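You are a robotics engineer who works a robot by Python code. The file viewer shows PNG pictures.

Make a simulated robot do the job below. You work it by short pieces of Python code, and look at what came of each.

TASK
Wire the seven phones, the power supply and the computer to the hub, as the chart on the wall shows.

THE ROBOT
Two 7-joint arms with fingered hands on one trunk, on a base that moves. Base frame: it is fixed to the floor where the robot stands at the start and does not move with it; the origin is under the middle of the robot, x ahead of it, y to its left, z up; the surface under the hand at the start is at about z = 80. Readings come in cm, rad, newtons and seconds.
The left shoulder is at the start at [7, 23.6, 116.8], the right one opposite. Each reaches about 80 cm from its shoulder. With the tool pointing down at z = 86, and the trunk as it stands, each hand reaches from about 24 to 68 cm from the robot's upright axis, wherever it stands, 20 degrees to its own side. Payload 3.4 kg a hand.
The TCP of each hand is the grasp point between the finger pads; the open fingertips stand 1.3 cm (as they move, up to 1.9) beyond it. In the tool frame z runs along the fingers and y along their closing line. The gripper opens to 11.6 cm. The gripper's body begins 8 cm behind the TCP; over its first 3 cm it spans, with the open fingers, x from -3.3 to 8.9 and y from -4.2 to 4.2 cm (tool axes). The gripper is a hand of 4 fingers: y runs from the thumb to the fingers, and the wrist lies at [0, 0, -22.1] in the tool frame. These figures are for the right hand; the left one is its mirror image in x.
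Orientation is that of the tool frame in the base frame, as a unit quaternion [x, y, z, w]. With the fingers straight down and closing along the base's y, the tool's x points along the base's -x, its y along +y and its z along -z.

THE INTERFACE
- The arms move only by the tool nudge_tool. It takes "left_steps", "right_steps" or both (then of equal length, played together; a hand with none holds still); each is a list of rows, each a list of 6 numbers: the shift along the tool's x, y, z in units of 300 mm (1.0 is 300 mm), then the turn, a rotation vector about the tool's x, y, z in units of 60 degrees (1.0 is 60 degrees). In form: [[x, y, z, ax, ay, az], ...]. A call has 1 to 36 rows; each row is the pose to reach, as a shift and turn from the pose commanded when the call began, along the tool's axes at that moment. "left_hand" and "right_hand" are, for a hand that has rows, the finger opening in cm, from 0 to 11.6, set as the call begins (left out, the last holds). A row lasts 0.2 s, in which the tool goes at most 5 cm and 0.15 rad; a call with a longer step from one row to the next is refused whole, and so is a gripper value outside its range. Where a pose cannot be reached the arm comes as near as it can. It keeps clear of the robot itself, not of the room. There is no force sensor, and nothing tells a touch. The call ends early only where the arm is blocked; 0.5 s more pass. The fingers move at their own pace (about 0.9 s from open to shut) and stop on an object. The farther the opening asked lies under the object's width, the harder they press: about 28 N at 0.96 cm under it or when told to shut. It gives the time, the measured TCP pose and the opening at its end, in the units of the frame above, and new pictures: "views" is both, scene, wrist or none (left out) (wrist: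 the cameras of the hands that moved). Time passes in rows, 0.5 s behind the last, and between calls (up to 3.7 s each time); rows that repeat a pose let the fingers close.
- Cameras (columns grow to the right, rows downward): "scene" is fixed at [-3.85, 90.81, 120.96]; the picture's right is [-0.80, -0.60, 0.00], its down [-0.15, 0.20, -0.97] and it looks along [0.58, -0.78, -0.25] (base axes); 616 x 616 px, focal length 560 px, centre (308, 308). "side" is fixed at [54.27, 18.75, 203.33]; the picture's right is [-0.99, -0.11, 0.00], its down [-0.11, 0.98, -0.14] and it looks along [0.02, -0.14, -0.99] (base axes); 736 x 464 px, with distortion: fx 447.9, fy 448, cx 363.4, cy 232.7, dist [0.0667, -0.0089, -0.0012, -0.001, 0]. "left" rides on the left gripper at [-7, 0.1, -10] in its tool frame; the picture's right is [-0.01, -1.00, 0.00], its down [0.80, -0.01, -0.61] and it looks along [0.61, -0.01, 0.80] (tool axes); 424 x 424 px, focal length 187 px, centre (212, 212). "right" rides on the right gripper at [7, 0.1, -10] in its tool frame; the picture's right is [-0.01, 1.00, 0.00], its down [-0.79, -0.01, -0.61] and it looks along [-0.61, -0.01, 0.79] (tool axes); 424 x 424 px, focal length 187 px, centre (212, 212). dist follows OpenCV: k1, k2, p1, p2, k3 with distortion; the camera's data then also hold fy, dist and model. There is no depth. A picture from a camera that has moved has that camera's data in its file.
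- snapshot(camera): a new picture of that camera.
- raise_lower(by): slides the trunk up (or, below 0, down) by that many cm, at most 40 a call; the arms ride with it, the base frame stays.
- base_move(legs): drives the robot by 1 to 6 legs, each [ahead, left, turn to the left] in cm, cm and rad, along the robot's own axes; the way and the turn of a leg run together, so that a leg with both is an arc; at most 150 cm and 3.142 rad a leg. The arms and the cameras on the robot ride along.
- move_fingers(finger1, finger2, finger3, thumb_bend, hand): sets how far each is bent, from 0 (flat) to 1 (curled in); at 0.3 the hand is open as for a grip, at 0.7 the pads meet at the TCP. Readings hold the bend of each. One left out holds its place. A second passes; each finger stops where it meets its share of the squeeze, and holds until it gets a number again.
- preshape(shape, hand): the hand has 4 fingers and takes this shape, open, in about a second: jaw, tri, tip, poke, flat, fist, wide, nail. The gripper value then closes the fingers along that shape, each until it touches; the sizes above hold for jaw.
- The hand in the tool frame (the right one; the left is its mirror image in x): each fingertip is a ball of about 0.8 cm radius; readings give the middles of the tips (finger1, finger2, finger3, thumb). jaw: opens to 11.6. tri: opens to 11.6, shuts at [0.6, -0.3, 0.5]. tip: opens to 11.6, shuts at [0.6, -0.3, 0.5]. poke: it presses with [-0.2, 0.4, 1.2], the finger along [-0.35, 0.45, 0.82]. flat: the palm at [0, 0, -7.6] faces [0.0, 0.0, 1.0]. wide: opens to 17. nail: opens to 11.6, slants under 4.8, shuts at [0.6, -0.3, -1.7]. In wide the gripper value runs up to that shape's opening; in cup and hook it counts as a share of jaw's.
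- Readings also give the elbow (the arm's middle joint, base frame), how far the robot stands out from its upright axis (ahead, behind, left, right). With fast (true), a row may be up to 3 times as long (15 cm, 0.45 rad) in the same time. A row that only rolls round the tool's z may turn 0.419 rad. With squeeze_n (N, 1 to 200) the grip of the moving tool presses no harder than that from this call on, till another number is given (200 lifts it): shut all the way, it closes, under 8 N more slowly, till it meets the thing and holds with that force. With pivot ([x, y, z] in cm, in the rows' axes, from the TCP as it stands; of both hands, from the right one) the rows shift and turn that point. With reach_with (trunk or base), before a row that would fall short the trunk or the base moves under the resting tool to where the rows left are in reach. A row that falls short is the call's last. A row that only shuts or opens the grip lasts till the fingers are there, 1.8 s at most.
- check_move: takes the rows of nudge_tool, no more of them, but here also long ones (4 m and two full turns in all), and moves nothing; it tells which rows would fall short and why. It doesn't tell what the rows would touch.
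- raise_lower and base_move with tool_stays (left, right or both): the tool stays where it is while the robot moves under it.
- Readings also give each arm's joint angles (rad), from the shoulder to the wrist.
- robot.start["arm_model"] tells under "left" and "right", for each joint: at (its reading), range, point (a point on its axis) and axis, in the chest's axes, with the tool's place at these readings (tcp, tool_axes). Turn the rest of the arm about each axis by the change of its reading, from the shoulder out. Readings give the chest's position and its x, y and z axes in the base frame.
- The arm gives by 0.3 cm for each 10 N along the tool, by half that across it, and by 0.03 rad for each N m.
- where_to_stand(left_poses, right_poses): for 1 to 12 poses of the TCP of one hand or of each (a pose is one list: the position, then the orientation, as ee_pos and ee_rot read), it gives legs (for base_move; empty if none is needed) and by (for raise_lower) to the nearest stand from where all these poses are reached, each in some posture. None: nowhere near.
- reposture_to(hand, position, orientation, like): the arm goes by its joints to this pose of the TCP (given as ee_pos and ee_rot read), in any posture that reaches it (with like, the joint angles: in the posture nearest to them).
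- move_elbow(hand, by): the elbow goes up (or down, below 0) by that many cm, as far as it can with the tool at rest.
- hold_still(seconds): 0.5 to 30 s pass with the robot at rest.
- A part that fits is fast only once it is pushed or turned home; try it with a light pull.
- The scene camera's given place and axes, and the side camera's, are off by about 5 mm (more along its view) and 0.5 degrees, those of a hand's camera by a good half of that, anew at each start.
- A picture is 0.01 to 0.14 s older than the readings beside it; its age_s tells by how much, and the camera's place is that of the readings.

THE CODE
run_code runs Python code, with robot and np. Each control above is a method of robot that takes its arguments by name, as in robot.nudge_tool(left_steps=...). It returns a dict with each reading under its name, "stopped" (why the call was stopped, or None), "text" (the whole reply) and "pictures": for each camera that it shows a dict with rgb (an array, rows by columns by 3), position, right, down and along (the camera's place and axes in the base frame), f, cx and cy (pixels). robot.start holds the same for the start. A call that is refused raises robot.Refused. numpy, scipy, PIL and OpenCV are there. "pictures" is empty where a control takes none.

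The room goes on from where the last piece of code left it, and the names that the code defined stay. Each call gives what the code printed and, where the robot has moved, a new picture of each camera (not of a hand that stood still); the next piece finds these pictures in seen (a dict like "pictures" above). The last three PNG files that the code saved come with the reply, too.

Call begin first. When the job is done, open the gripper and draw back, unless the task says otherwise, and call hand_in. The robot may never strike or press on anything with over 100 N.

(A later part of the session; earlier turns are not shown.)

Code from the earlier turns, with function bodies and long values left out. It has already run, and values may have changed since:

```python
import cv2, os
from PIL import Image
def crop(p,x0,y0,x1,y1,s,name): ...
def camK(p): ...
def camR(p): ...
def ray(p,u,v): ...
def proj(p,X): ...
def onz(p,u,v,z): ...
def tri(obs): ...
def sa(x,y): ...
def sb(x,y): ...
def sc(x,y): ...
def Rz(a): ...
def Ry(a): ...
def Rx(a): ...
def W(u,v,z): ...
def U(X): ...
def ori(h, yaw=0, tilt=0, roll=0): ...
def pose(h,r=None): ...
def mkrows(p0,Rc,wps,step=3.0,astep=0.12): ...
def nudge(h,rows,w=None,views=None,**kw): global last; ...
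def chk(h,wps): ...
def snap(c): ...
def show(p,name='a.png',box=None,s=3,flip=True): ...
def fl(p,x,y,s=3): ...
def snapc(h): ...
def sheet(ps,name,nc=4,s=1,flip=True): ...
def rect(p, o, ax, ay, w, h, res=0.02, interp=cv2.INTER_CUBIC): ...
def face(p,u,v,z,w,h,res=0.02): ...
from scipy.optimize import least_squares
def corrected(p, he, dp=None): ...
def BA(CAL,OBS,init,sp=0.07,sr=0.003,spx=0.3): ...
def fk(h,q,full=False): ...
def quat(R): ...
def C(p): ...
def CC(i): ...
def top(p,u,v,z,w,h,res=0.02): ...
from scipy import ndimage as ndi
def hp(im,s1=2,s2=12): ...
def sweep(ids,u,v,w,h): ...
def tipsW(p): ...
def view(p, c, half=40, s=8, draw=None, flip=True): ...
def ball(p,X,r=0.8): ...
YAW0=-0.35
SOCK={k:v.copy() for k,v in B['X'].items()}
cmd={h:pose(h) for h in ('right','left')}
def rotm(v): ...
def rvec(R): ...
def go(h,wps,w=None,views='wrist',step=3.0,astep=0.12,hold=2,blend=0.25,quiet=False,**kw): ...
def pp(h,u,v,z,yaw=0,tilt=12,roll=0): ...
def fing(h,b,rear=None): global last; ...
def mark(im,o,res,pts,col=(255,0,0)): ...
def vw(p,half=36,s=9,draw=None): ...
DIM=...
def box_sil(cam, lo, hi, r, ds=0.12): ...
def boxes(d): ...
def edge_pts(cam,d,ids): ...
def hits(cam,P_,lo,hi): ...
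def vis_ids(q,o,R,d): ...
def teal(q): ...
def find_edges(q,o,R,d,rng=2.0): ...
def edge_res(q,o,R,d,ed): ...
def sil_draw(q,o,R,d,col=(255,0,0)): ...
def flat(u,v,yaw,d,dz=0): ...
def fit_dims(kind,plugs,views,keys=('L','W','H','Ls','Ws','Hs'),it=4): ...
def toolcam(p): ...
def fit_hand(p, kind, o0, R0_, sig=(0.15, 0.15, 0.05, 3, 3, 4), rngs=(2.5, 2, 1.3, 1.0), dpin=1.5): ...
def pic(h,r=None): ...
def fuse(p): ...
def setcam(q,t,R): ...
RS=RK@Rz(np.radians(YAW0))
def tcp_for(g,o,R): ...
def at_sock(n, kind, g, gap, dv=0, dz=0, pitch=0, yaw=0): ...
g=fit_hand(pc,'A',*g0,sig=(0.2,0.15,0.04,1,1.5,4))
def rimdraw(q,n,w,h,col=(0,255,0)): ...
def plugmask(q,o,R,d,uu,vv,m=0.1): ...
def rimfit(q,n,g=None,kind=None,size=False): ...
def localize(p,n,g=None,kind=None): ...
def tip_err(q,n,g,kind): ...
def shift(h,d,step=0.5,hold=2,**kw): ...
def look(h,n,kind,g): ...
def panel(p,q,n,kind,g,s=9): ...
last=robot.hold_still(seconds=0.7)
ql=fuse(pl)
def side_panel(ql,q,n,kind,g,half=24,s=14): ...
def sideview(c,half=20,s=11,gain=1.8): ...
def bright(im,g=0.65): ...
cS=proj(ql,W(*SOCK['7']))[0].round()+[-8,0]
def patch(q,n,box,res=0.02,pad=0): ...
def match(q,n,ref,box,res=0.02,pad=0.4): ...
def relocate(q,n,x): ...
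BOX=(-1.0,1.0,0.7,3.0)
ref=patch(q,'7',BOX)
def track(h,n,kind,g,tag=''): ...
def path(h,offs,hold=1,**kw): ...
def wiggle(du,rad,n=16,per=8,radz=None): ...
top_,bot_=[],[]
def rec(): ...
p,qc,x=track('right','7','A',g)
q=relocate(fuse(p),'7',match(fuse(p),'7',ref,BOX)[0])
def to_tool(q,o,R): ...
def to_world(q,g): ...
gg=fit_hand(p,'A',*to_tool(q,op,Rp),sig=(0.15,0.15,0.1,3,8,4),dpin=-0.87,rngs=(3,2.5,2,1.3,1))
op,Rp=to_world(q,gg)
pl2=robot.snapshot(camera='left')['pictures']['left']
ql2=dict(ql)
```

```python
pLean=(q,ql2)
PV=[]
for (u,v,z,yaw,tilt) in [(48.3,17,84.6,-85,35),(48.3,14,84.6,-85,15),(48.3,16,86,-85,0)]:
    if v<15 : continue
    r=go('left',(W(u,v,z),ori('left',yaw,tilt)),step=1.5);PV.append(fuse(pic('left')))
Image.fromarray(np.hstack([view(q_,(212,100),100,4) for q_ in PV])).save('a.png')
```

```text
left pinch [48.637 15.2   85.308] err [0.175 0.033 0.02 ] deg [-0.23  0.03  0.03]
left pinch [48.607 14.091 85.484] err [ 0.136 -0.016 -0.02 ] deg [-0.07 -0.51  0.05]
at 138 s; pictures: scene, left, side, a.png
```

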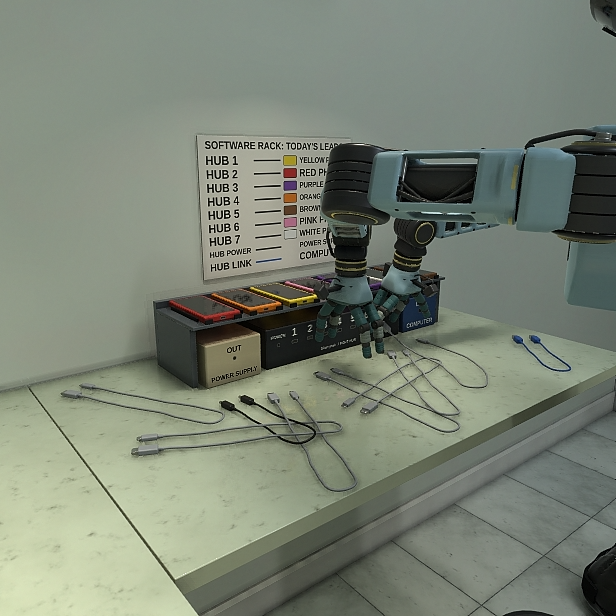

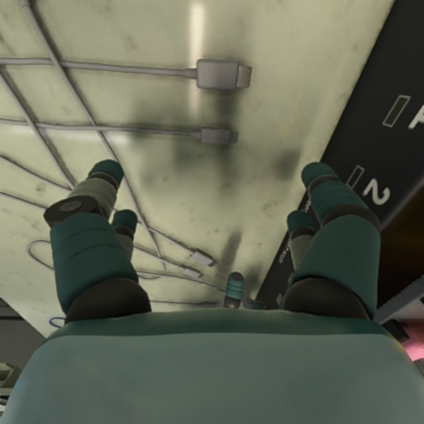

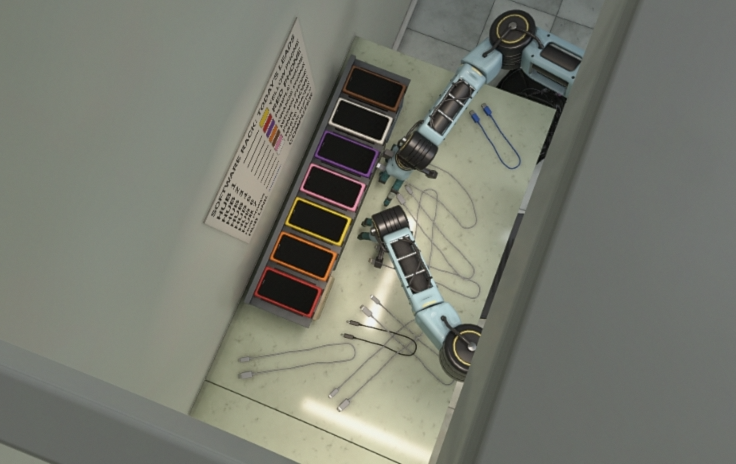

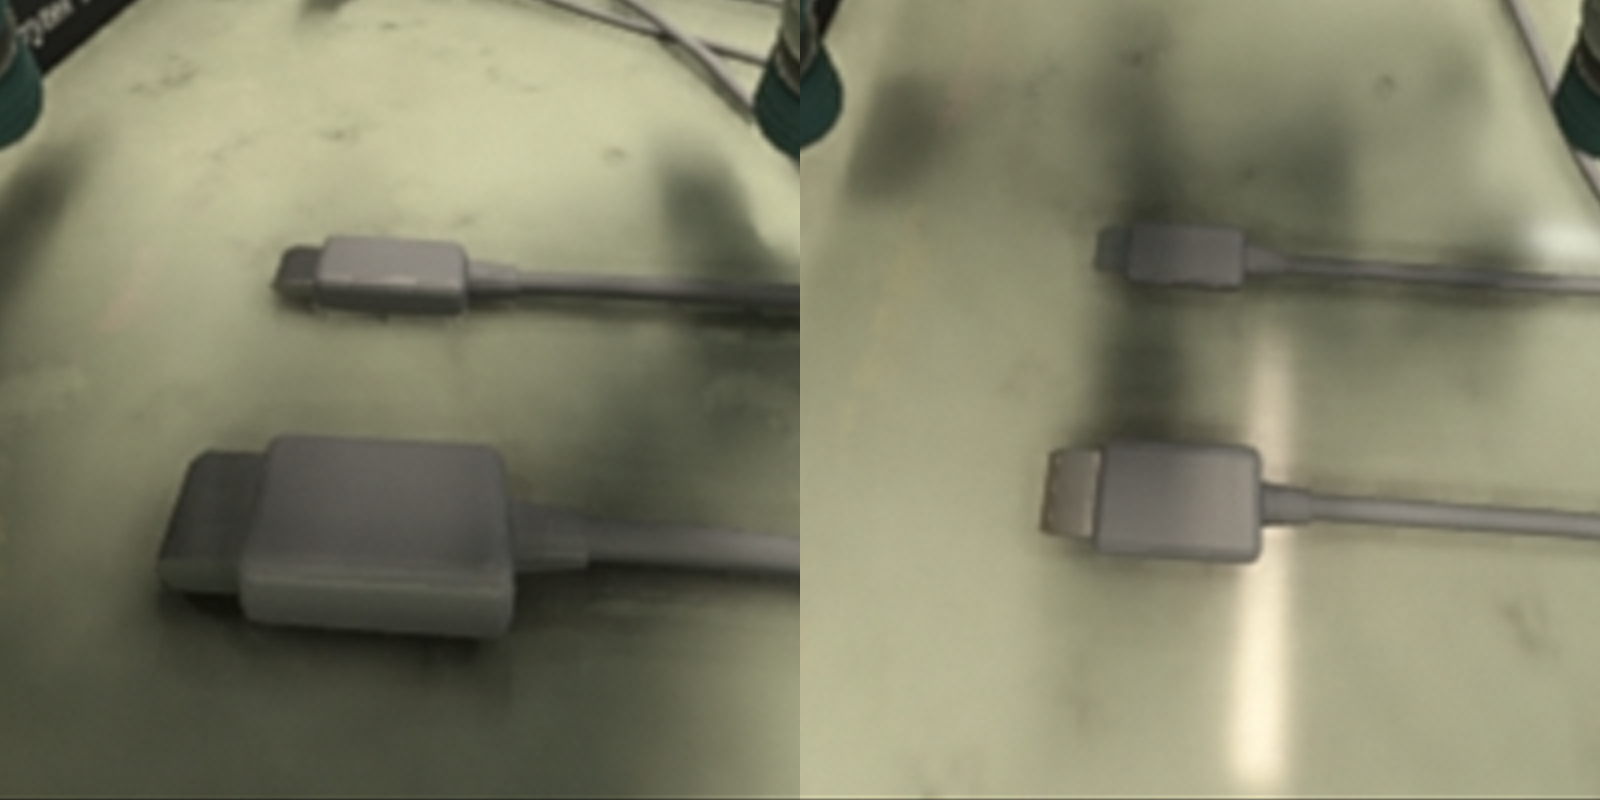

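```python
for (u,v,z,yaw,tilt) in [(48.5,17.5,84.2,-87,50),(48.5,14.5,84.6,-87,38)]:
    r=go('left',(W(u,v,z),ori('left',yaw,tilt)),step=1.5);PV.append(fuse(pic('left')))
r=go('left',(W(47,24,90),ori('left',-80,30)),step=2)
def at(q,x,y,z,half=100,s=4,c=(212,100),off=0): return U(onz(q,c[0]+half-(x-off)/s,c[1]+half-y/s,z))
a1,a0=at(PV[1],1100,498,80.9,off=800),at(PV[1],1262,505,80.9,off=800);c1,c0=at(PV[1],1130,255,80.8,off=800),at(PV[1],1243,258,80.8,off=800)
print(a1,a0,c1,c0)
yA=np.degrees(np.arctan2(*(a1-a0)[[1,0]]));yC=np.degrees(np.arctan2(*(c1-c0)[[1,0]]))
ims=[]
for (a,y) in ((a1,yA),(c1,yC)):
    row=[]
    for q_ in PV:
        o,R=flat(a[0],a[1],y,DIM['A']);cam=q_['position'];d=o-cam;d/=np.linalg.norm(d);up=np.cross(d,R[:,0]);up*=np.sign(up[2] if abs(up[2])>0.05 else 1);up/=np.linalg.norm(up)
        print(np.degrees(np.arcsin(-d[2])).round(1),np.linalg.norm(o-cam).round(1))
        row.append(bright(rect(q_,U(o-R[:,0]*0.9),U(-R[:,0]),U(-up),4.6,2.4,0.01),0.8))
    ims.append(np.vstack(row))
Image.fromarray(np.hstack(ims)).save('a.png')
```

```text
left pinch [48.514 16.054 85.351] err [-0.083  0.15   0.01 ] deg [-0.25 -0.04  0.5 ]
left pinch [48.572 12.623 85.46 ] err [-0.024 -0.072  0.09 ] deg [ 0.18 -0.15  0.12]
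left pinch [47.358 22.113 90.477] err [ 0.024 -0.021 -0.04 ] deg [ 0.01 -0.11  0.18]
[49.272 22.777 80.9  ] [46.599 22.608 80.9  ] [49.386 18.879 80.8  ] [47.155 18.725 80.8  ]
54.2 10.5
83.1 15.8
34.1 8.8
64.7 8.8
40.6 13.1
74.2 16.3
23.9 12.2
46.8 10.9
at 144 s; pictures: scene, left, side, a.png
```

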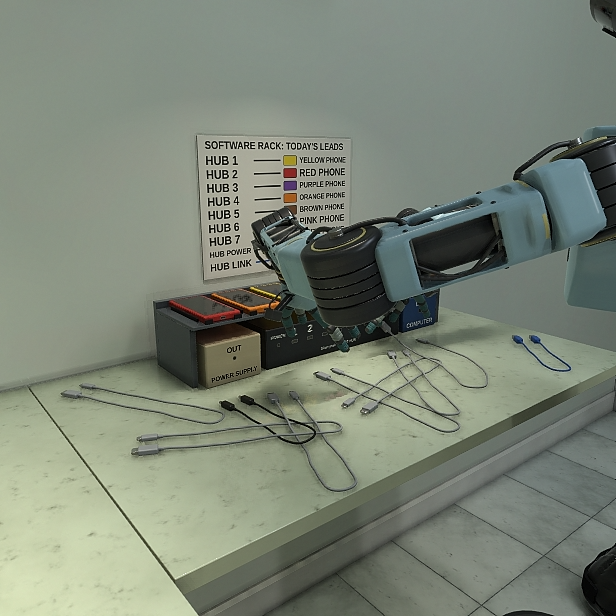

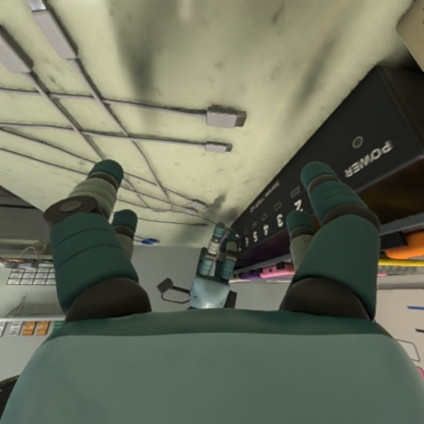

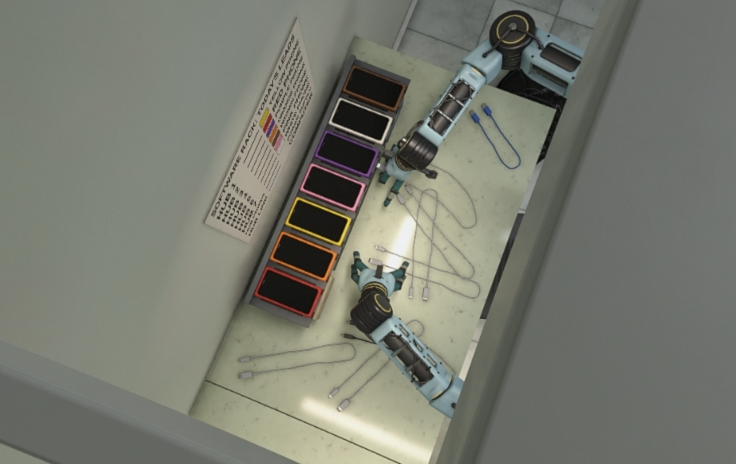

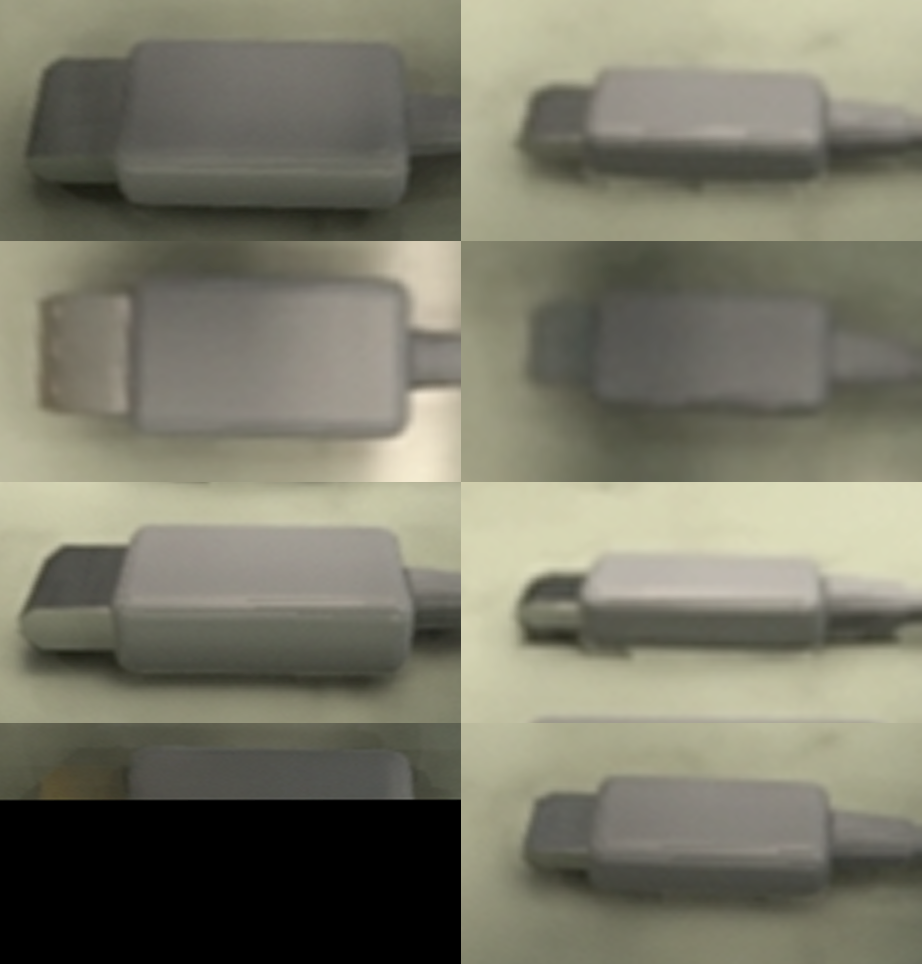

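```python
def edges(d):
    E=[];r=d['r'];lo=np.array([-d['L']+r,-d['W']/2+r,-d['H']/2+r]);hi=np.array([-r,d['W']/2-r,d['H']/2-r]);I=np.eye(3)
    for a in range(3):
        b,c=[k for k in range(3) if k!=a]
        for s1 in (-1,1):
            for s2 in (-1,1):
                p=np.zeros(3);p[b]=hi[b] if s1>0 else lo[b];p[c]=hi[c] if s2>0 else lo[c];p0=p.copy();p1=p.copy();p0[a]=lo[a];p1[a]=hi[a]
                E.append((p0,p1,s1*I[b],s2*I[c],r,0))
    Ls,w,h,ch,cw=d['Ls'],d['Ws']/2,d['Hs']/2,d['ch'],d['cw'];x1=Ls-d['cl']
    nz=lambda s:np.array([ch,0,s*d['cl']]);ny=lambda s:np.array([cw,s*d['cl'],0])
    for s in (-1,1):
        for t in (-1,1): E.append((np.array([0,s*w,t*h]),np.array([x1,s*w,t*h]),s*I[1],t*I[2],0,1))
        E.append((np.array([x1,-w,s*h]),np.array([x1,w,s*h]),s*I[2],nz(s),0,1))
        E.append((np.array([Ls,-w+cw,s*(h-ch)]),np.array([Ls,w-cw,s*(h-ch)]),I[0],nz(s),0,1))
        E.append((np.array([x1,s*w,-h]),np.array([x1,s*w,h]),s*I[1],ny(s),0,1))
    return [np.array([e[k] for e in E]) for k in range(6)]
def boxes(d): return [(np.array([-d['L'],-d['W']/2,-d['H']/2]),np.array([0,d['W']/2,d['H']/2]),d['r']),(np.array([0,-d['Ws']/2,-d['Hs']/2]),np.array([d['Ls'],d['Ws']/2,d['Hs']/2]),0)]
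def edge_pts(cam,d,ids,tang=False):
    p0,p1,n1,n2,r,k=edges(d);i=np.array([a for a,_ in ids]);t=np.array([b for _,b in ids])[:,None]
    P_=p0[i]+(p1[i]-p0[i])*t;T=p1[i]-p0[i];T/=np.linalg.norm(T,axis=1)[:,None]+1e-12
    n=np.cross(T,P_-cam);n/=np.linalg.norm(n,axis=1)[:,None]+1e-12
    nn=n1[i]/np.linalg.norm(n1[i],axis=1)[:,None]+n2[i]/np.linalg.norm(n2[i],axis=1)[:,None];n*=np.sign((n*nn).sum(1))[:,None]
    return (P_+n*r[i][:,None],n,T) if tang else (P_+n*r[i][:,None],n)
def vis_ids(q,o,R,d):
    cam=R.T@(q['position']-o);p0,p1,n1,n2,r,k=edges(d);m=(p0+p1)/2;L=np.linalg.norm(p1-p0,axis=1)
    sil=(((cam-m)*n1).sum(1)>0)!=(((cam-m)*n2).sum(1)>0)
    ids=[(i,t) for i in np.where(sil&(L>0.17))[0] for t in np.linspace(0.08/L[i],1-0.08/L[i],max(2,int(L[i]/0.11)))]
    P_,n=edge_pts(cam,d,ids);kk=k[[a for a,_ in ids]];bx=boxes(d)
    keep=~((kk==1)&hits(cam,P_,bx[0][0]+0.02,bx[0][1]-0.02)[0])
    keep&=~hits(cam,P_,np.array([-d['L']-3,-.36,-.4]),np.array([-d['L'],.36,.3]))[0]
    return [i for i,a in zip(ids,keep) if a]
def find_edges(q,o,R,d,rng=2.0):
    ids=vis_ids(q,o,R,d);cam=R.T@(q['position']-o)
    P_,n,T=edge_pts(cam,d,ids,True);uv=proj(q,o+P_@R.T)
    tv=proj(q,o+(P_+0.01*T)@R.T)-uv;tv/=np.linalg.norm(tv,axis=1)[:,None]
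    nv=np.stack([-tv[:,1],tv[:,0]],1);nv*=np.sign(((proj(q,o+(P_+0.01*n)@R.T)-uv)*nv).sum(1))[:,None]
    s=np.arange(-rng-0.5,rng+0.501,0.1);S_=uv[:,None]+s[None,:,None]*nv[:,None]
    im=q['rgb'].astype(np.float32);prof=0
    for a in (-0.6,0,0.6):
        Z=(S_+a*tv[:,None]-0.5).astype(np.float32);prof=prof+cv2.remap(im,Z[...,0],Z[...,1],cv2.INTER_CUBIC)/3
    g=np.linalg.norm(prof[:,10:]-prof[:,:-10],axis=2);ss=s[5:-5]
    g=ndi.gaussian_filter1d(g,2.5,axis=1,mode='nearest')
    j=(g*np.exp(-0.5*(ss/(rng*0.9))**2)).argmax(1);ar=np.arange(len(j))
    for _ in range(6):
        jj=np.clip(j,1,len(ss)-2);j=np.where(g[ar,jj+1]>g[ar,jj],jj+1,np.where(g[ar,jj-1]>g[ar,jj],jj-1,jj))
    gm=g[ar,j];E=uv+ss[j][:,None]*nv
    tm=teal(q);ii=np.clip((uv+nv).astype(int),0,423);i2=np.clip(uv.astype(int),0,423)
    ok=(j>1)&(j<len(ss)-2)&(gm>10)&~tm[ii[:,1],ii[:,0]]&~tm[i2[:,1],i2[:,0]]&(uv.min(1)>4)&(uv.max(1)<420)
    return [i for i,k in zip(ids,ok) if k],E[ok],nv[ok],np.minimum(1,gm[ok]/40)
DIM['A']=dict(L=2.72,W=1.55,H=0.85,Ls=0.9,Ws=1.2,Hs=0.46,r=0.14,cl=0.17,ch=0.14,cw=0.12)
DIM['C']=dict(L=2.3,W=1.12,H=0.68,Ls=0.68,Ws=0.82,Hs=0.28,r=0.14,cl=0.15,ch=0.09,cw=0.1)
def fit_dims2(kind,items,keys=('L','W','H','Ls','Ws','Hs','r')):
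    # items: (q,(u,v,yaw)); each view gets its own small shift
    d=dict(DIM[kind]);nk=len(keys);x=np.concatenate([[d[k] for k in keys],np.zeros(4*len(items))]);x0=x.copy()
    sg=np.concatenate([[0.08]*nk,np.tile([0.1,0.1,0.05,2],len(items))])
    def un(x):
        dd=dict(d);dd.update(zip(keys,x[:nk]));return dd,[flat(a[0]+e[0],a[1]+e[1],a[2]+e[3],dd,e[2]) for (_,a),e in zip(items,x[nk:].reshape(-1,4))]
    for rng in [3,2,1.5,1.2]:
        dd,ps=un(x);eds=[find_edges(q,o,R,dd,rng) for (q,_),(o,R) in zip(items,ps)]
        def f(x):
            dd,ps=un(x);return np.concatenate([edge_res(q,o,R,dd,e)/0.4 for (q,_),(o,R),e in zip(items,ps,eds)]+[(x-x0)/sg])
        s=least_squares(f,x,loss='soft_l1',x_scale=sg,max_nfev=15);x=s.x
    dd,ps=un(x);print(kind,{k:round(float(v),3) for k,v in dd.items()},'mean dz',x[nk:].reshape(-1,4)[:,2].mean().round(3));return dd,ps
itA=[(q_,(49.3,22.78,3.6)) for q_ in PV[:3]]+[(CC(i),(51.63,-4.74,-5.3)) for i in (1,2,3,5)]+[(CC(i),(49.3,2.81,-35.9)) for i in (0,1,5,6)]
itC=[(q_,(49.4,18.88,3.9)) for q_ in PV]+[(CC(i),(51.24,-8.72,-5.6)) for i in (0,1,2,5)]+[(CC(i),(48.0,-0.29,-34.1)) for i in (0,1,6)]
dA,psA=fit_dims2('A',itA);dC,psC=fit_dims2('C',itC)
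ims=[[view(q_,proj(q_,o-R[:,0]*0.8)[0],hf,120/hf,sil_draw(q_,o,R,d)) for (q_,_),(o,R),hf in list(zip(it,ps,[60,40,60,30,30,30,30]))] for d,it,ps in ((dA,itA,psA),(dC,itC,psC))]
Image.fromarray(np.vstack([np.hstack(a) for a in ims])).save('a.png')
```

```text
A {'L': 2.735, 'W': 1.506, 'H': 0.9, 'Ls': 0.933, 'Ws': 1.182, 'Hs': 0.461, 'r': 0.14, 'cl': 0.17, 'ch': 0.14, 'cw': 0.12} mean dz -0.003
C {'L': 2.255, 'W': 1.07, 'H': 0.665, 'Ls': 0.703, 'Ws': 0.815, 'Hs': 0.264, 'r': 0.065, 'cl': 0.15, 'ch': 0.09, 'cw': 0.1} mean dz 0.058
at 144 s; pictures: a.png
```

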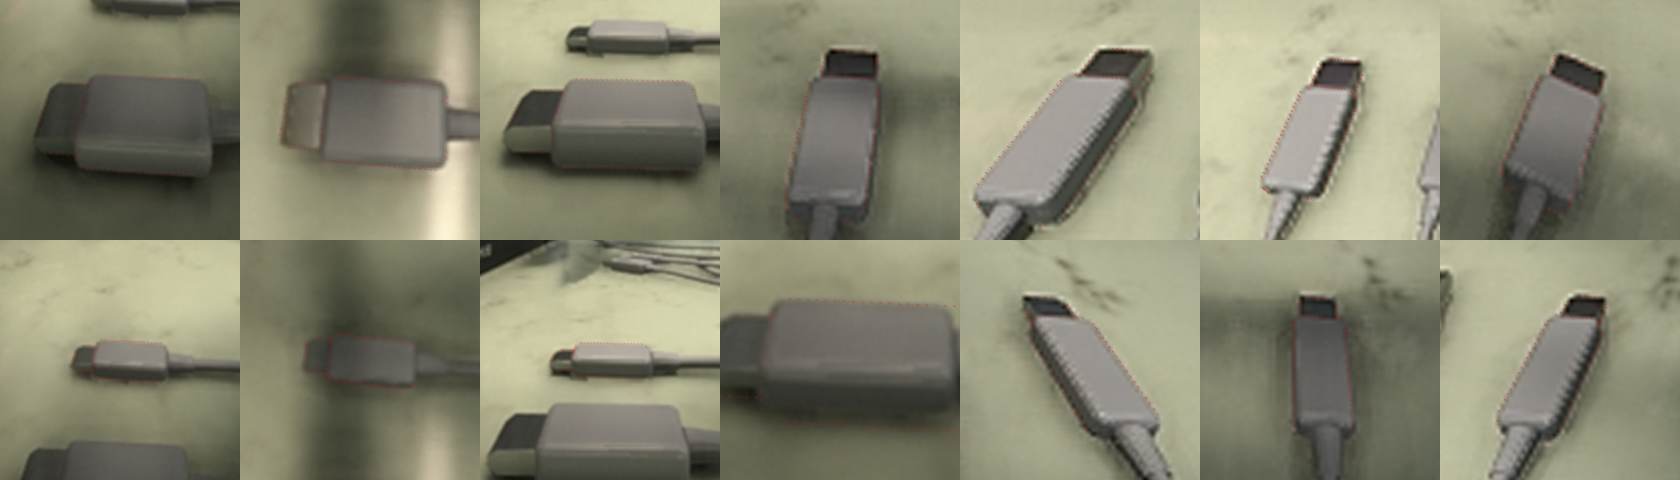

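```python
DIM['A'].update(L=2.72,W=1.53,H=0.88,Ls=0.93,Ws=1.19,Hs=0.46,r=0.14)
DIM['C'].update(L=2.27,W=1.1,H=0.72,Ls=0.7,Ws=0.82,Hs=0.26,r=0.12)
def fit_world(qs,kind,o0,R0_,sig,dpin=1.5,rngs=(3,2,1.3,1.0),verbose=True):
    d=DIM[kind];x=np.zeros(6);sg=np.array(sig,float);pv=np.array([-dpin,0,0])
    def un(x):
        R=R0_@rotm(np.radians(x[3:]));return o0+R0_@(x[:3]+pv)-R@pv,R
    for rng in rngs:
        eds=[find_edges(q,*un(x),d,rng) for q in qs]
        s=least_squares(lambda x:np.concatenate([edge_res(q,*un(x),d,ed)/0.45 for q,ed in zip(qs,eds)]+[x/sg]),x,loss='soft_l1',x_scale=sg);x=s.x
    if verbose:print('fit: shift',x[:3].round(3),'roll,pitch,yaw',x[3:].round(1),'n',[len(e[0]) for e in eds],'med px',(np.median(abs(s.fun[:-6]))*.45).round(2))
    return un(x)
q,ql2=pLean
Rp=RS@Ry(np.radians(-27));op=W(*SOCK['7'])+RS@np.array([0.0,0,-0.05])-Rp[:,0]*0.93
op,Rp=fit_world([q,ql2],'A',op,Rp,(0.15,0.15,0.1,3,3,4),dpin=-0.9)
print(tip_err(q,'7',to_tool(q,op,Rp),'A'))
Image.fromarray(np.hstack([bright(view(q,(214,215),34,10,sil_draw(q,op,Rp,DIM['A']))),bright(view(ql2,cS+[-8,-5],34,10,sil_draw(ql2,op,Rp,DIM['A'])))])).save('a.png')
```

```text
fit: shift [ 0.167 -0.015 -0.225] roll,pitch,yaw [-8.7  4.8 -1.1] n [79, 32] med px 0.16
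(array([ 0.252, -0.016, -0.177]), array([ -8.294, -22.136,  -3.125]))
at 144 s; pictures: a.png
```

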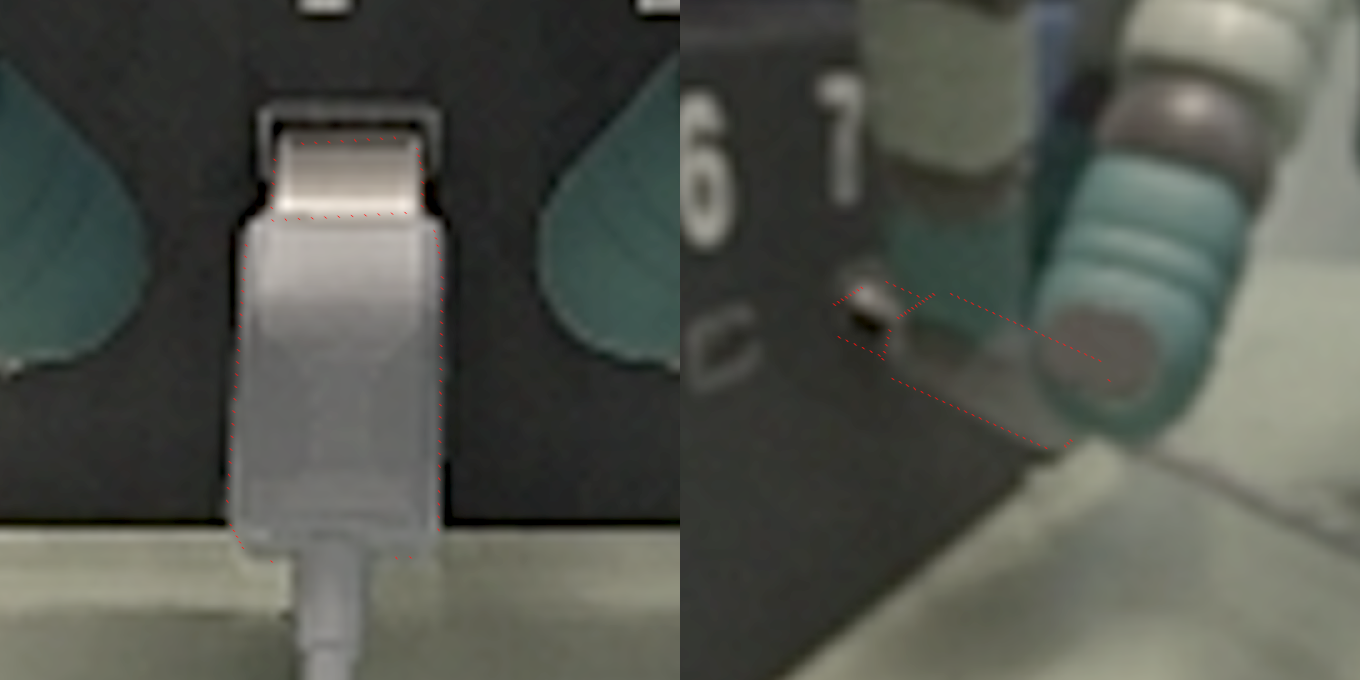

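```python
PIN={'right':np.array([-1.9,0,0.38]),'left':np.array([1.9,0,0.38])}
r=go('right',[pp('right',55.3,-1.95,85.0,YAW0,25),pp('right',55.45,-1.97,83.75,YAW0-1,38)],step=0.6,astep=0.08)
p=pic('right');q=fuse(p)
Image.fromarray(bright(view(q,(214,220),40,9))).save('a.png')
```

```text
right pinch [55.27  -1.752 83.703] err [-0.179  0.225 -0.05 ] deg [ 0.07 -0.11 -0.18]
at 147 s; pictures: scene, right, side, a.png
```

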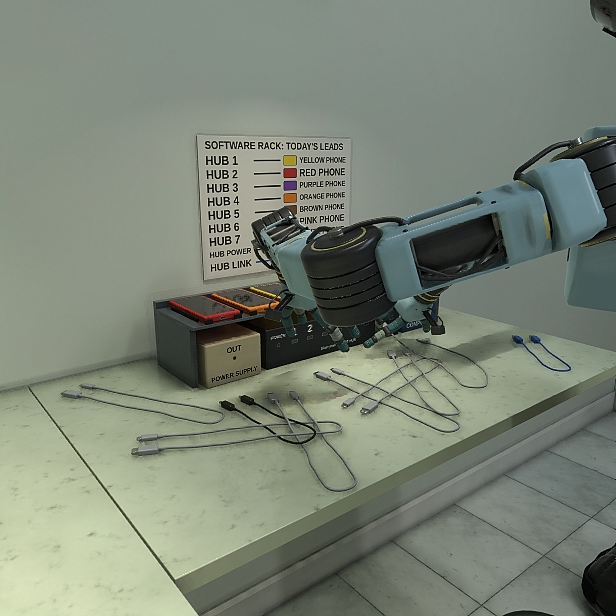

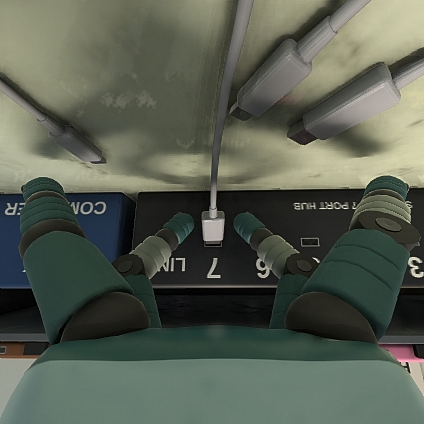

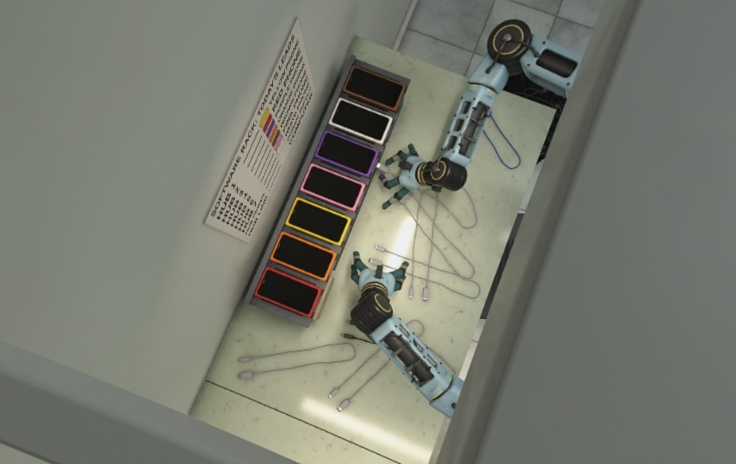

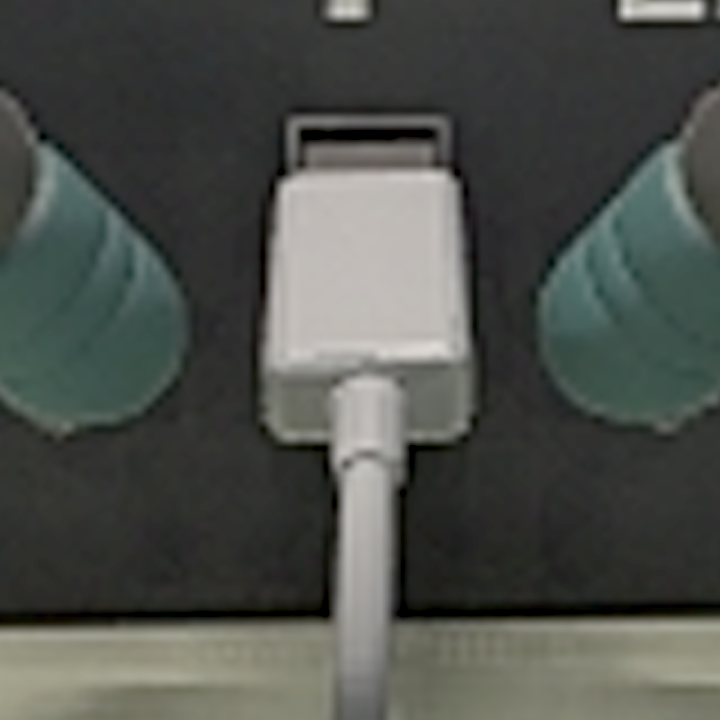

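```python
q2=relocate(q,'7',match(q,'7',ref,BOX)[0]);q1=pLean[0]
Rp=RS@Ry(np.radians(-26));op=W(*SOCK['7'])+RS@np.array([0.1,0,-0.08])-Rp[:,0]*0.93
op,Rp=fit_world([q1,q2],'A',op,Rp,(0.15,0.15,0.15,2,4,3),dpin=-0.9)
print(tip_err(q2,'7',to_tool(q2,op,Rp),'A'))
t,Rt=q2['tcp'];print('pinch in plug frame',Rp.T@(t+Rt@PIN['right']-op))
Image.fromarray(np.hstack([bright(view(q_,(214,220),34,10,sil_draw(q_,op,Rp,DIM['A']))) for q_ in (q1,q2)])).save('a.png')
```

```text
fit: shift [ 0.021 -0.006  0.076] roll,pitch,yaw [-1.1  1.9 -1.2] n [83, 82] med px 0.18
(array([ 0.086, -0.007, -0.004]), array([ -0.766, -24.053,  -1.432]))
pinch in plug frame [-1.733  0.046  0.034]
at 147 s; pictures: a.png
```

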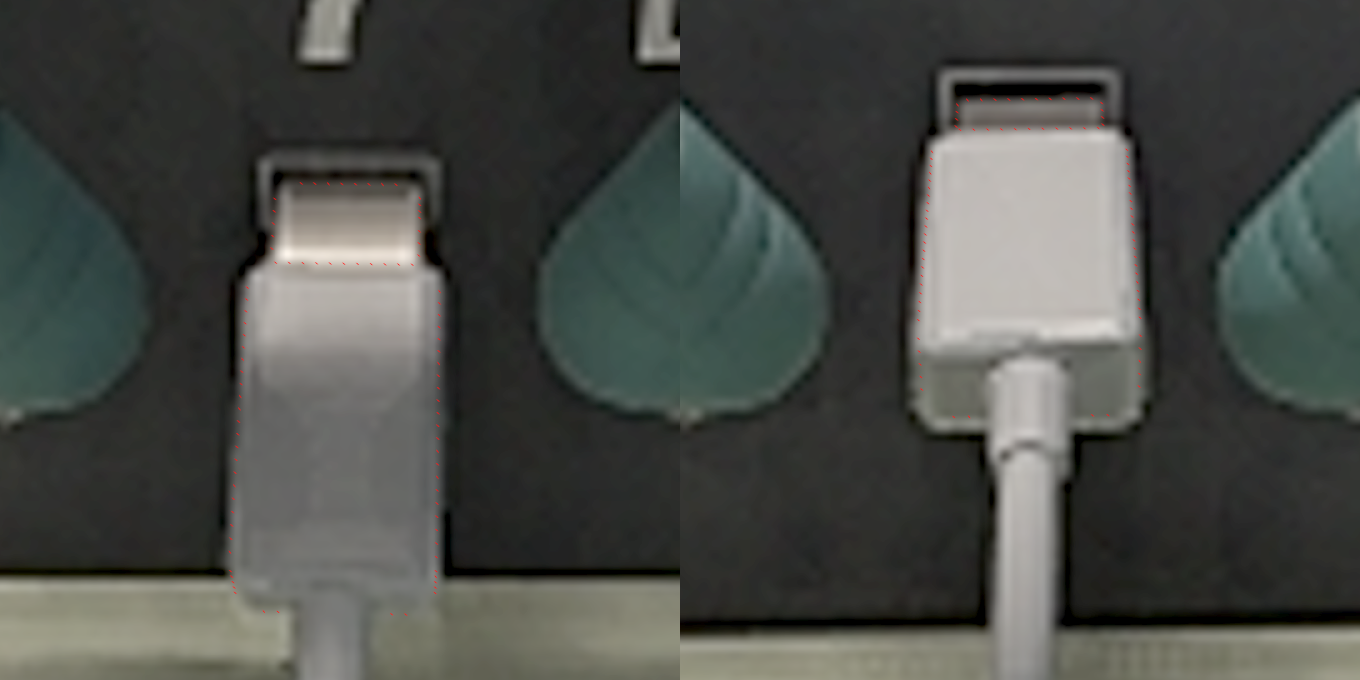

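```python
shift('right',[0.12,-0.04,0.03])
fing('right',0.78);last=robot.hold_still(seconds=0.6)
shift('right',[0,0,0]);p=pic('right');q=relocate(fuse(p),'7',match(fuse(p),'7',ref,BOX)[0])
g=fit_hand(p,'A',*to_tool(q,op,Rp),sig=(0.1,0.1,0.05,1,1,2))
print(last['right_fingertips'])
r=go('right',[(cmd['right'][0]+RS@np.array([-0.6,0,-0.1]),cmd['right'][1]),at_sock('7','A',g,1.4,dz=0.07)],step=0.5,astep=0.06)
p2_,q,e=look('right','7','A',g)
g2=fit_hand(p2_,'A',*g,sig=(0.05,0.1,0.05,1,3,2))
Image.fromarray(np.hstack([bright(panel(p_,p_,'7','A',g,12)) for p_ in (p,p2_)])).save('a.png')
```

```text
right tips [-1.91  1.32  0.33] [-1.9  -1.28  0.33] gap 1.0 bend [0.0, 0.67, 0.67, 0.01]
in hand: shift [-0.112 -0.054  0.099] roll,pitch,yaw [-0.1  0.4  0.9] n 52 med px 0.1
[[1.89, 9.17, -1.14], [-1.91, 1.32, 0.33], [-1.9, -1.28, 0.33], [1.94, -9.19, -1.1]]
right pinch [53.829 -1.993 84.841] err [-0.073 -0.044  0.048] deg [ 0.08  0.1  -0.17]
 tip vs 7: seen [-1.47 -0.04  0.05] read [-1.45 -0.    0.08] cmd [-1.42 -0.01  0.08] ang [ 0.1  0.  -0.2] r2 0.87
in hand: shift [-0.1   -0.003  0.011] roll,pitch,yaw [-0.3 -2.6  0. ] n 54 med px 0.11
at 152 s; pictures: scene, right, side, a.png
```

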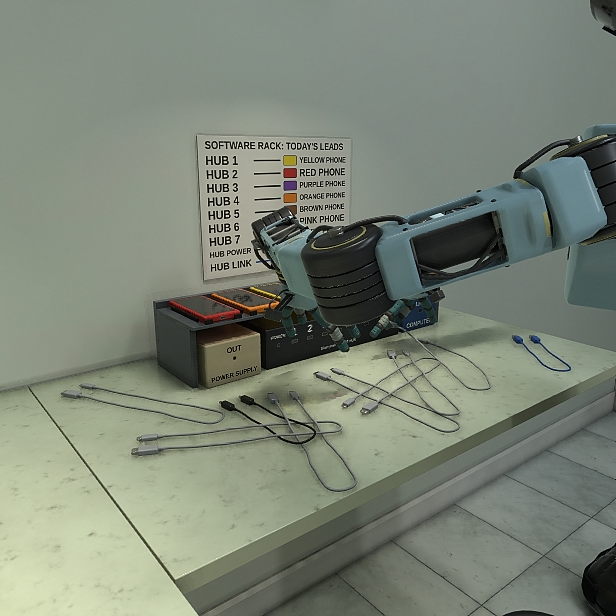

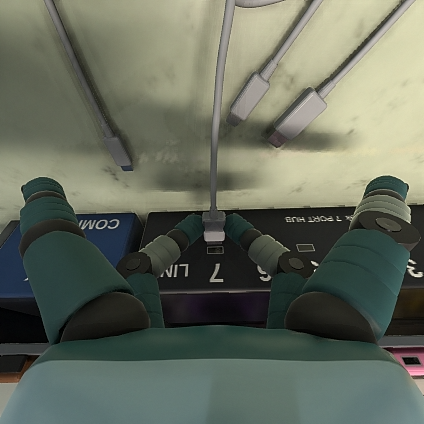

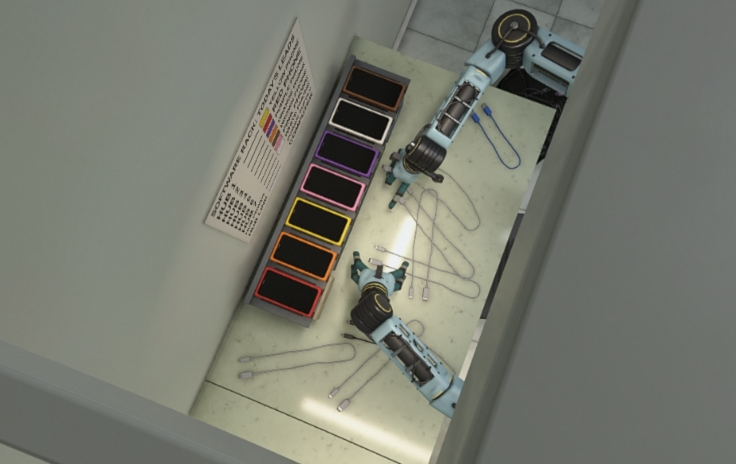

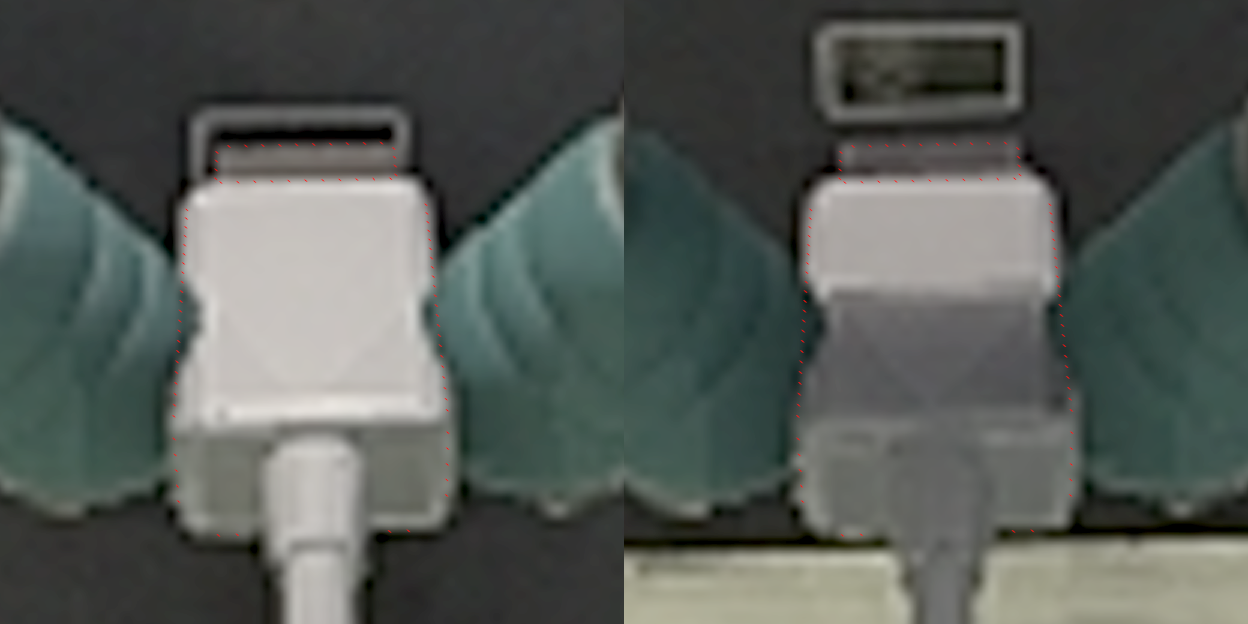

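```python
g=g2
r=go('right',at_sock('7','A',g,0.8,dz=0.02),step=0.5,blend=0)
p,qc,x=track('right','7','A',g)
top_=[]
def rec():
    p,qc,x=track('right','7','A',g);top_.append(bright(view(qc,(214,230),24,7)));return x
shift('right',[0.6,x[0],0]);rec()
for k in range(3):
    shift('right',[0.25,0,0],step=0.13);rec()
Image.fromarray(np.hstack(top_)).save('a.png')
```

```text
right pinch [54.589 -1.918 84.624] err [-0.006  0.032 -0.101] deg [-0.18  0.07 -0.19]
 cmd [-0.8  -0.    0.02] read-cmd [ 0.05  0.02 -0.07] img-cmd (v,z at cmd u) [-0.015 -0.073] 0.98
 cmd [-0.2   0.01  0.02] read-cmd [ 0.03 -0.13 -0.07] img-cmd (v,z at cmd u) [-0.042 -0.087] 0.98
 cmd [0.05 0.01 0.02] read-cmd [-0.11 -0.03 -0.02] img-cmd (v,z at cmd u) [-0.048 -0.066] 0.97
 cmd [0.3  0.01 0.02] read-cmd [-0.14  0.12  0.03] img-cmd (v,z at cmd u) [ 0.014 -0.078] 0.98
 cmd [0.55 0.01 0.02] read-cmd [-0.22  0.06  0.08] img-cmd (v,z at cmd u) [-0.002 -0.106] 0.97
at 157 s; pictures: scene, right, side, a.png
```

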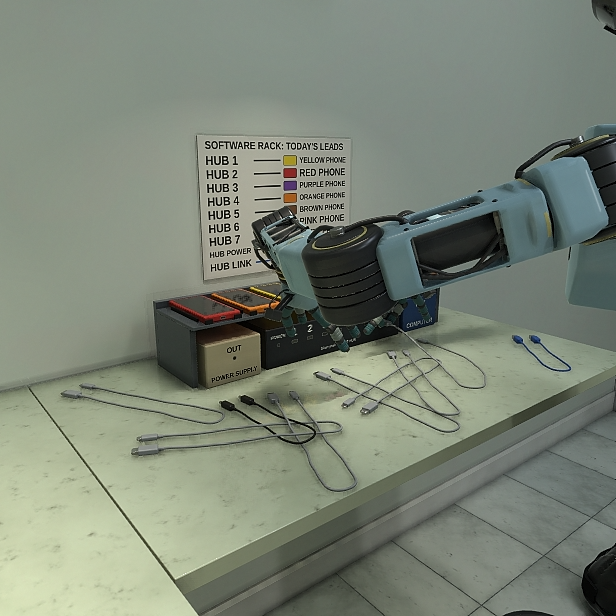

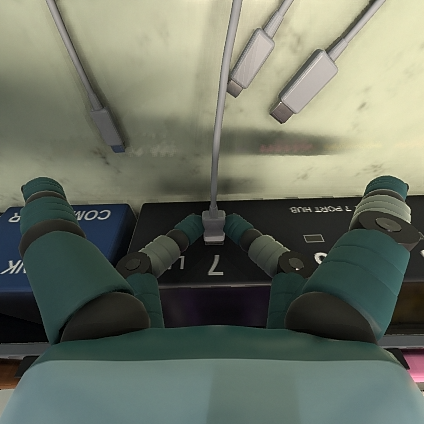

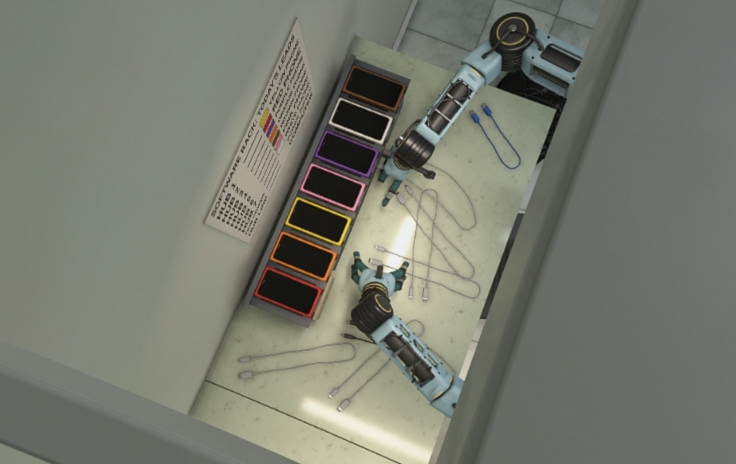

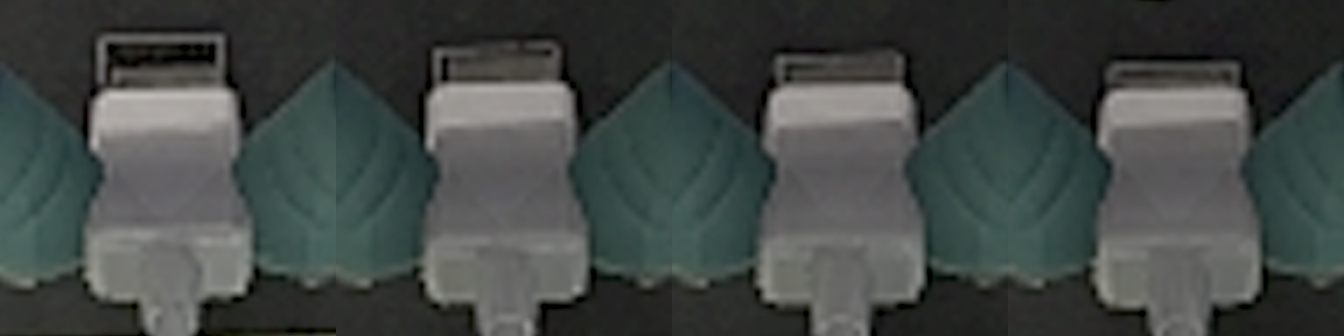

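```python
top_=[]
for k in range(4):
    shift('right',[0.2,0,0.05 if k==0 else 0],step=0.1);rec()
Image.fromarray(np.hstack(top_)).save('a.png')
```

```text
cmd [0.75 0.01 0.07] read-cmd [-0.32  0.04  0.02] img-cmd (v,z at cmd u) [ 0.015 -0.113] 0.96
 cmd [0.95 0.01 0.07] read-cmd [-0.39  0.02 -0.02] img-cmd (v,z at cmd u) [-0.013 -0.135] 0.96
 cmd [1.15 0.01 0.07] read-cmd [-0.32  0.07 -0.11] img-cmd (v,z at cmd u) [ 0.063 -0.194] 0.95
 cmd [1.35 0.01 0.07] read-cmd [ 0.06 -0.01 -0.03] img-cmd (v,z at cmd u) [ 0.008 -0.106] 0.96
at 161 s; pictures: scene, right, side, a.png
```

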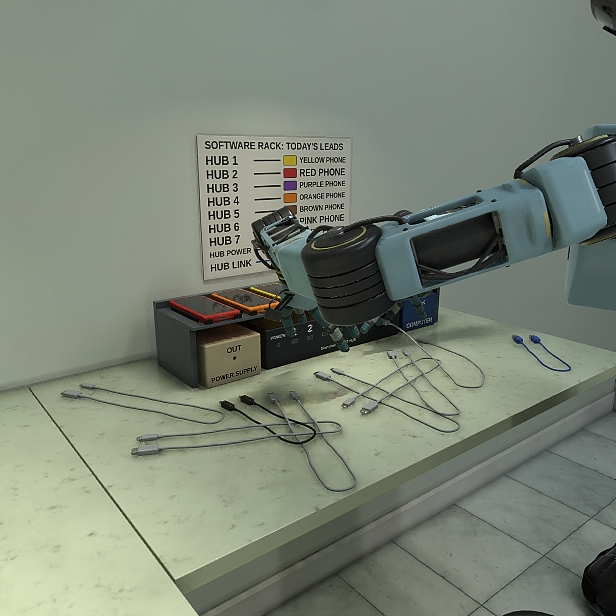

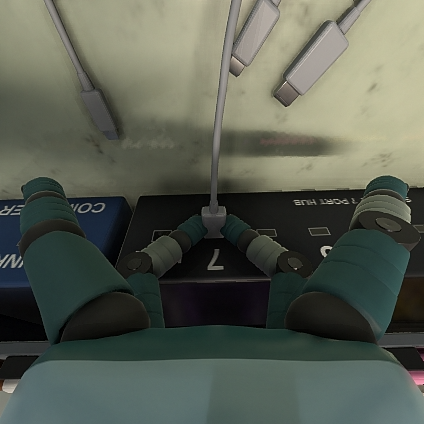

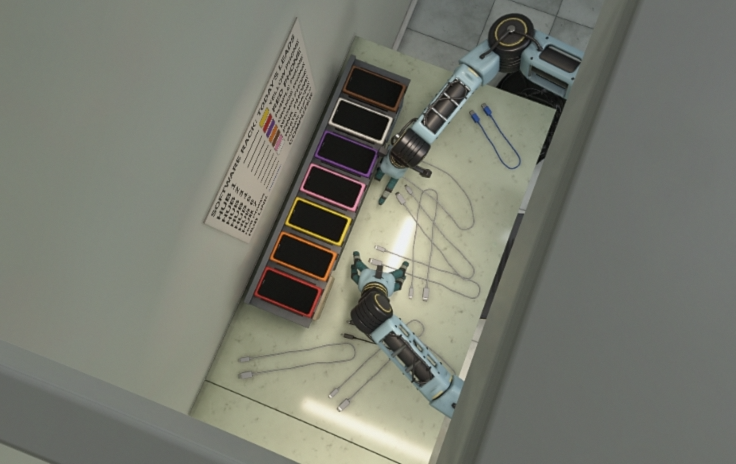

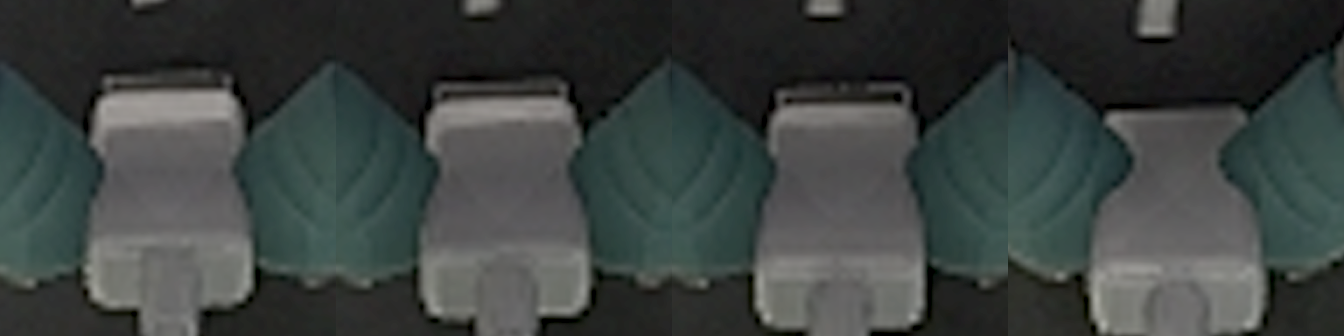

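```python
print(last['right_fingertips'])
fing('right',0.6)
shift('right',[-0.5,0,0]);p=pic('right');qa=relocate(fuse(p),'7',match(fuse(p),'7',ref,BOX)[0])
r=go('right',pp('right',55.3,-1.9,90,YAW0,0),step=1.0);p=pic('right');qb=relocate(fuse(p),'7',match(fuse(p),'7',ref,BOX)[0])
op,Rp=fit_world([qa,qb],'A',W(*SOCK['7']),RS,(0.2,0.05,0.05,1,2,2),dpin=0)
print(RS.T@(op-W(*SOCK['7'])))
Image.fromarray(np.hstack([bright(view(q_,proj(q_,op-Rp[:,0])[0],30,10,sil_draw(q_,op,Rp,DIM['A']))) for q_ in (qa,qb)])).save('a.png')
```

```text
[[1.89, 9.17, -1.14], [-1.89, 1.13, 0.18], [-1.88, -1.08, 0.2], [1.94, -9.19, -1.1]]
right tips [-1.85  2.2   0.51] [-1.84 -2.24  0.4 ] gap 2.84 bend [0.0, 0.6, 0.6, 0.01]
right pinch [55.33  -1.983 89.973] err [ 0.029 -0.086 -0.03 ] deg [ 0.13 -0.1   0.08]
fit: shift [-0.132 -0.001  0.103] roll,pitch,yaw [ 0.3  0.  -0.1] n [66, 70] med px 0.21
[-0.132 -0.001  0.103]
at 165 s; pictures: scene, right, side, a.png
```

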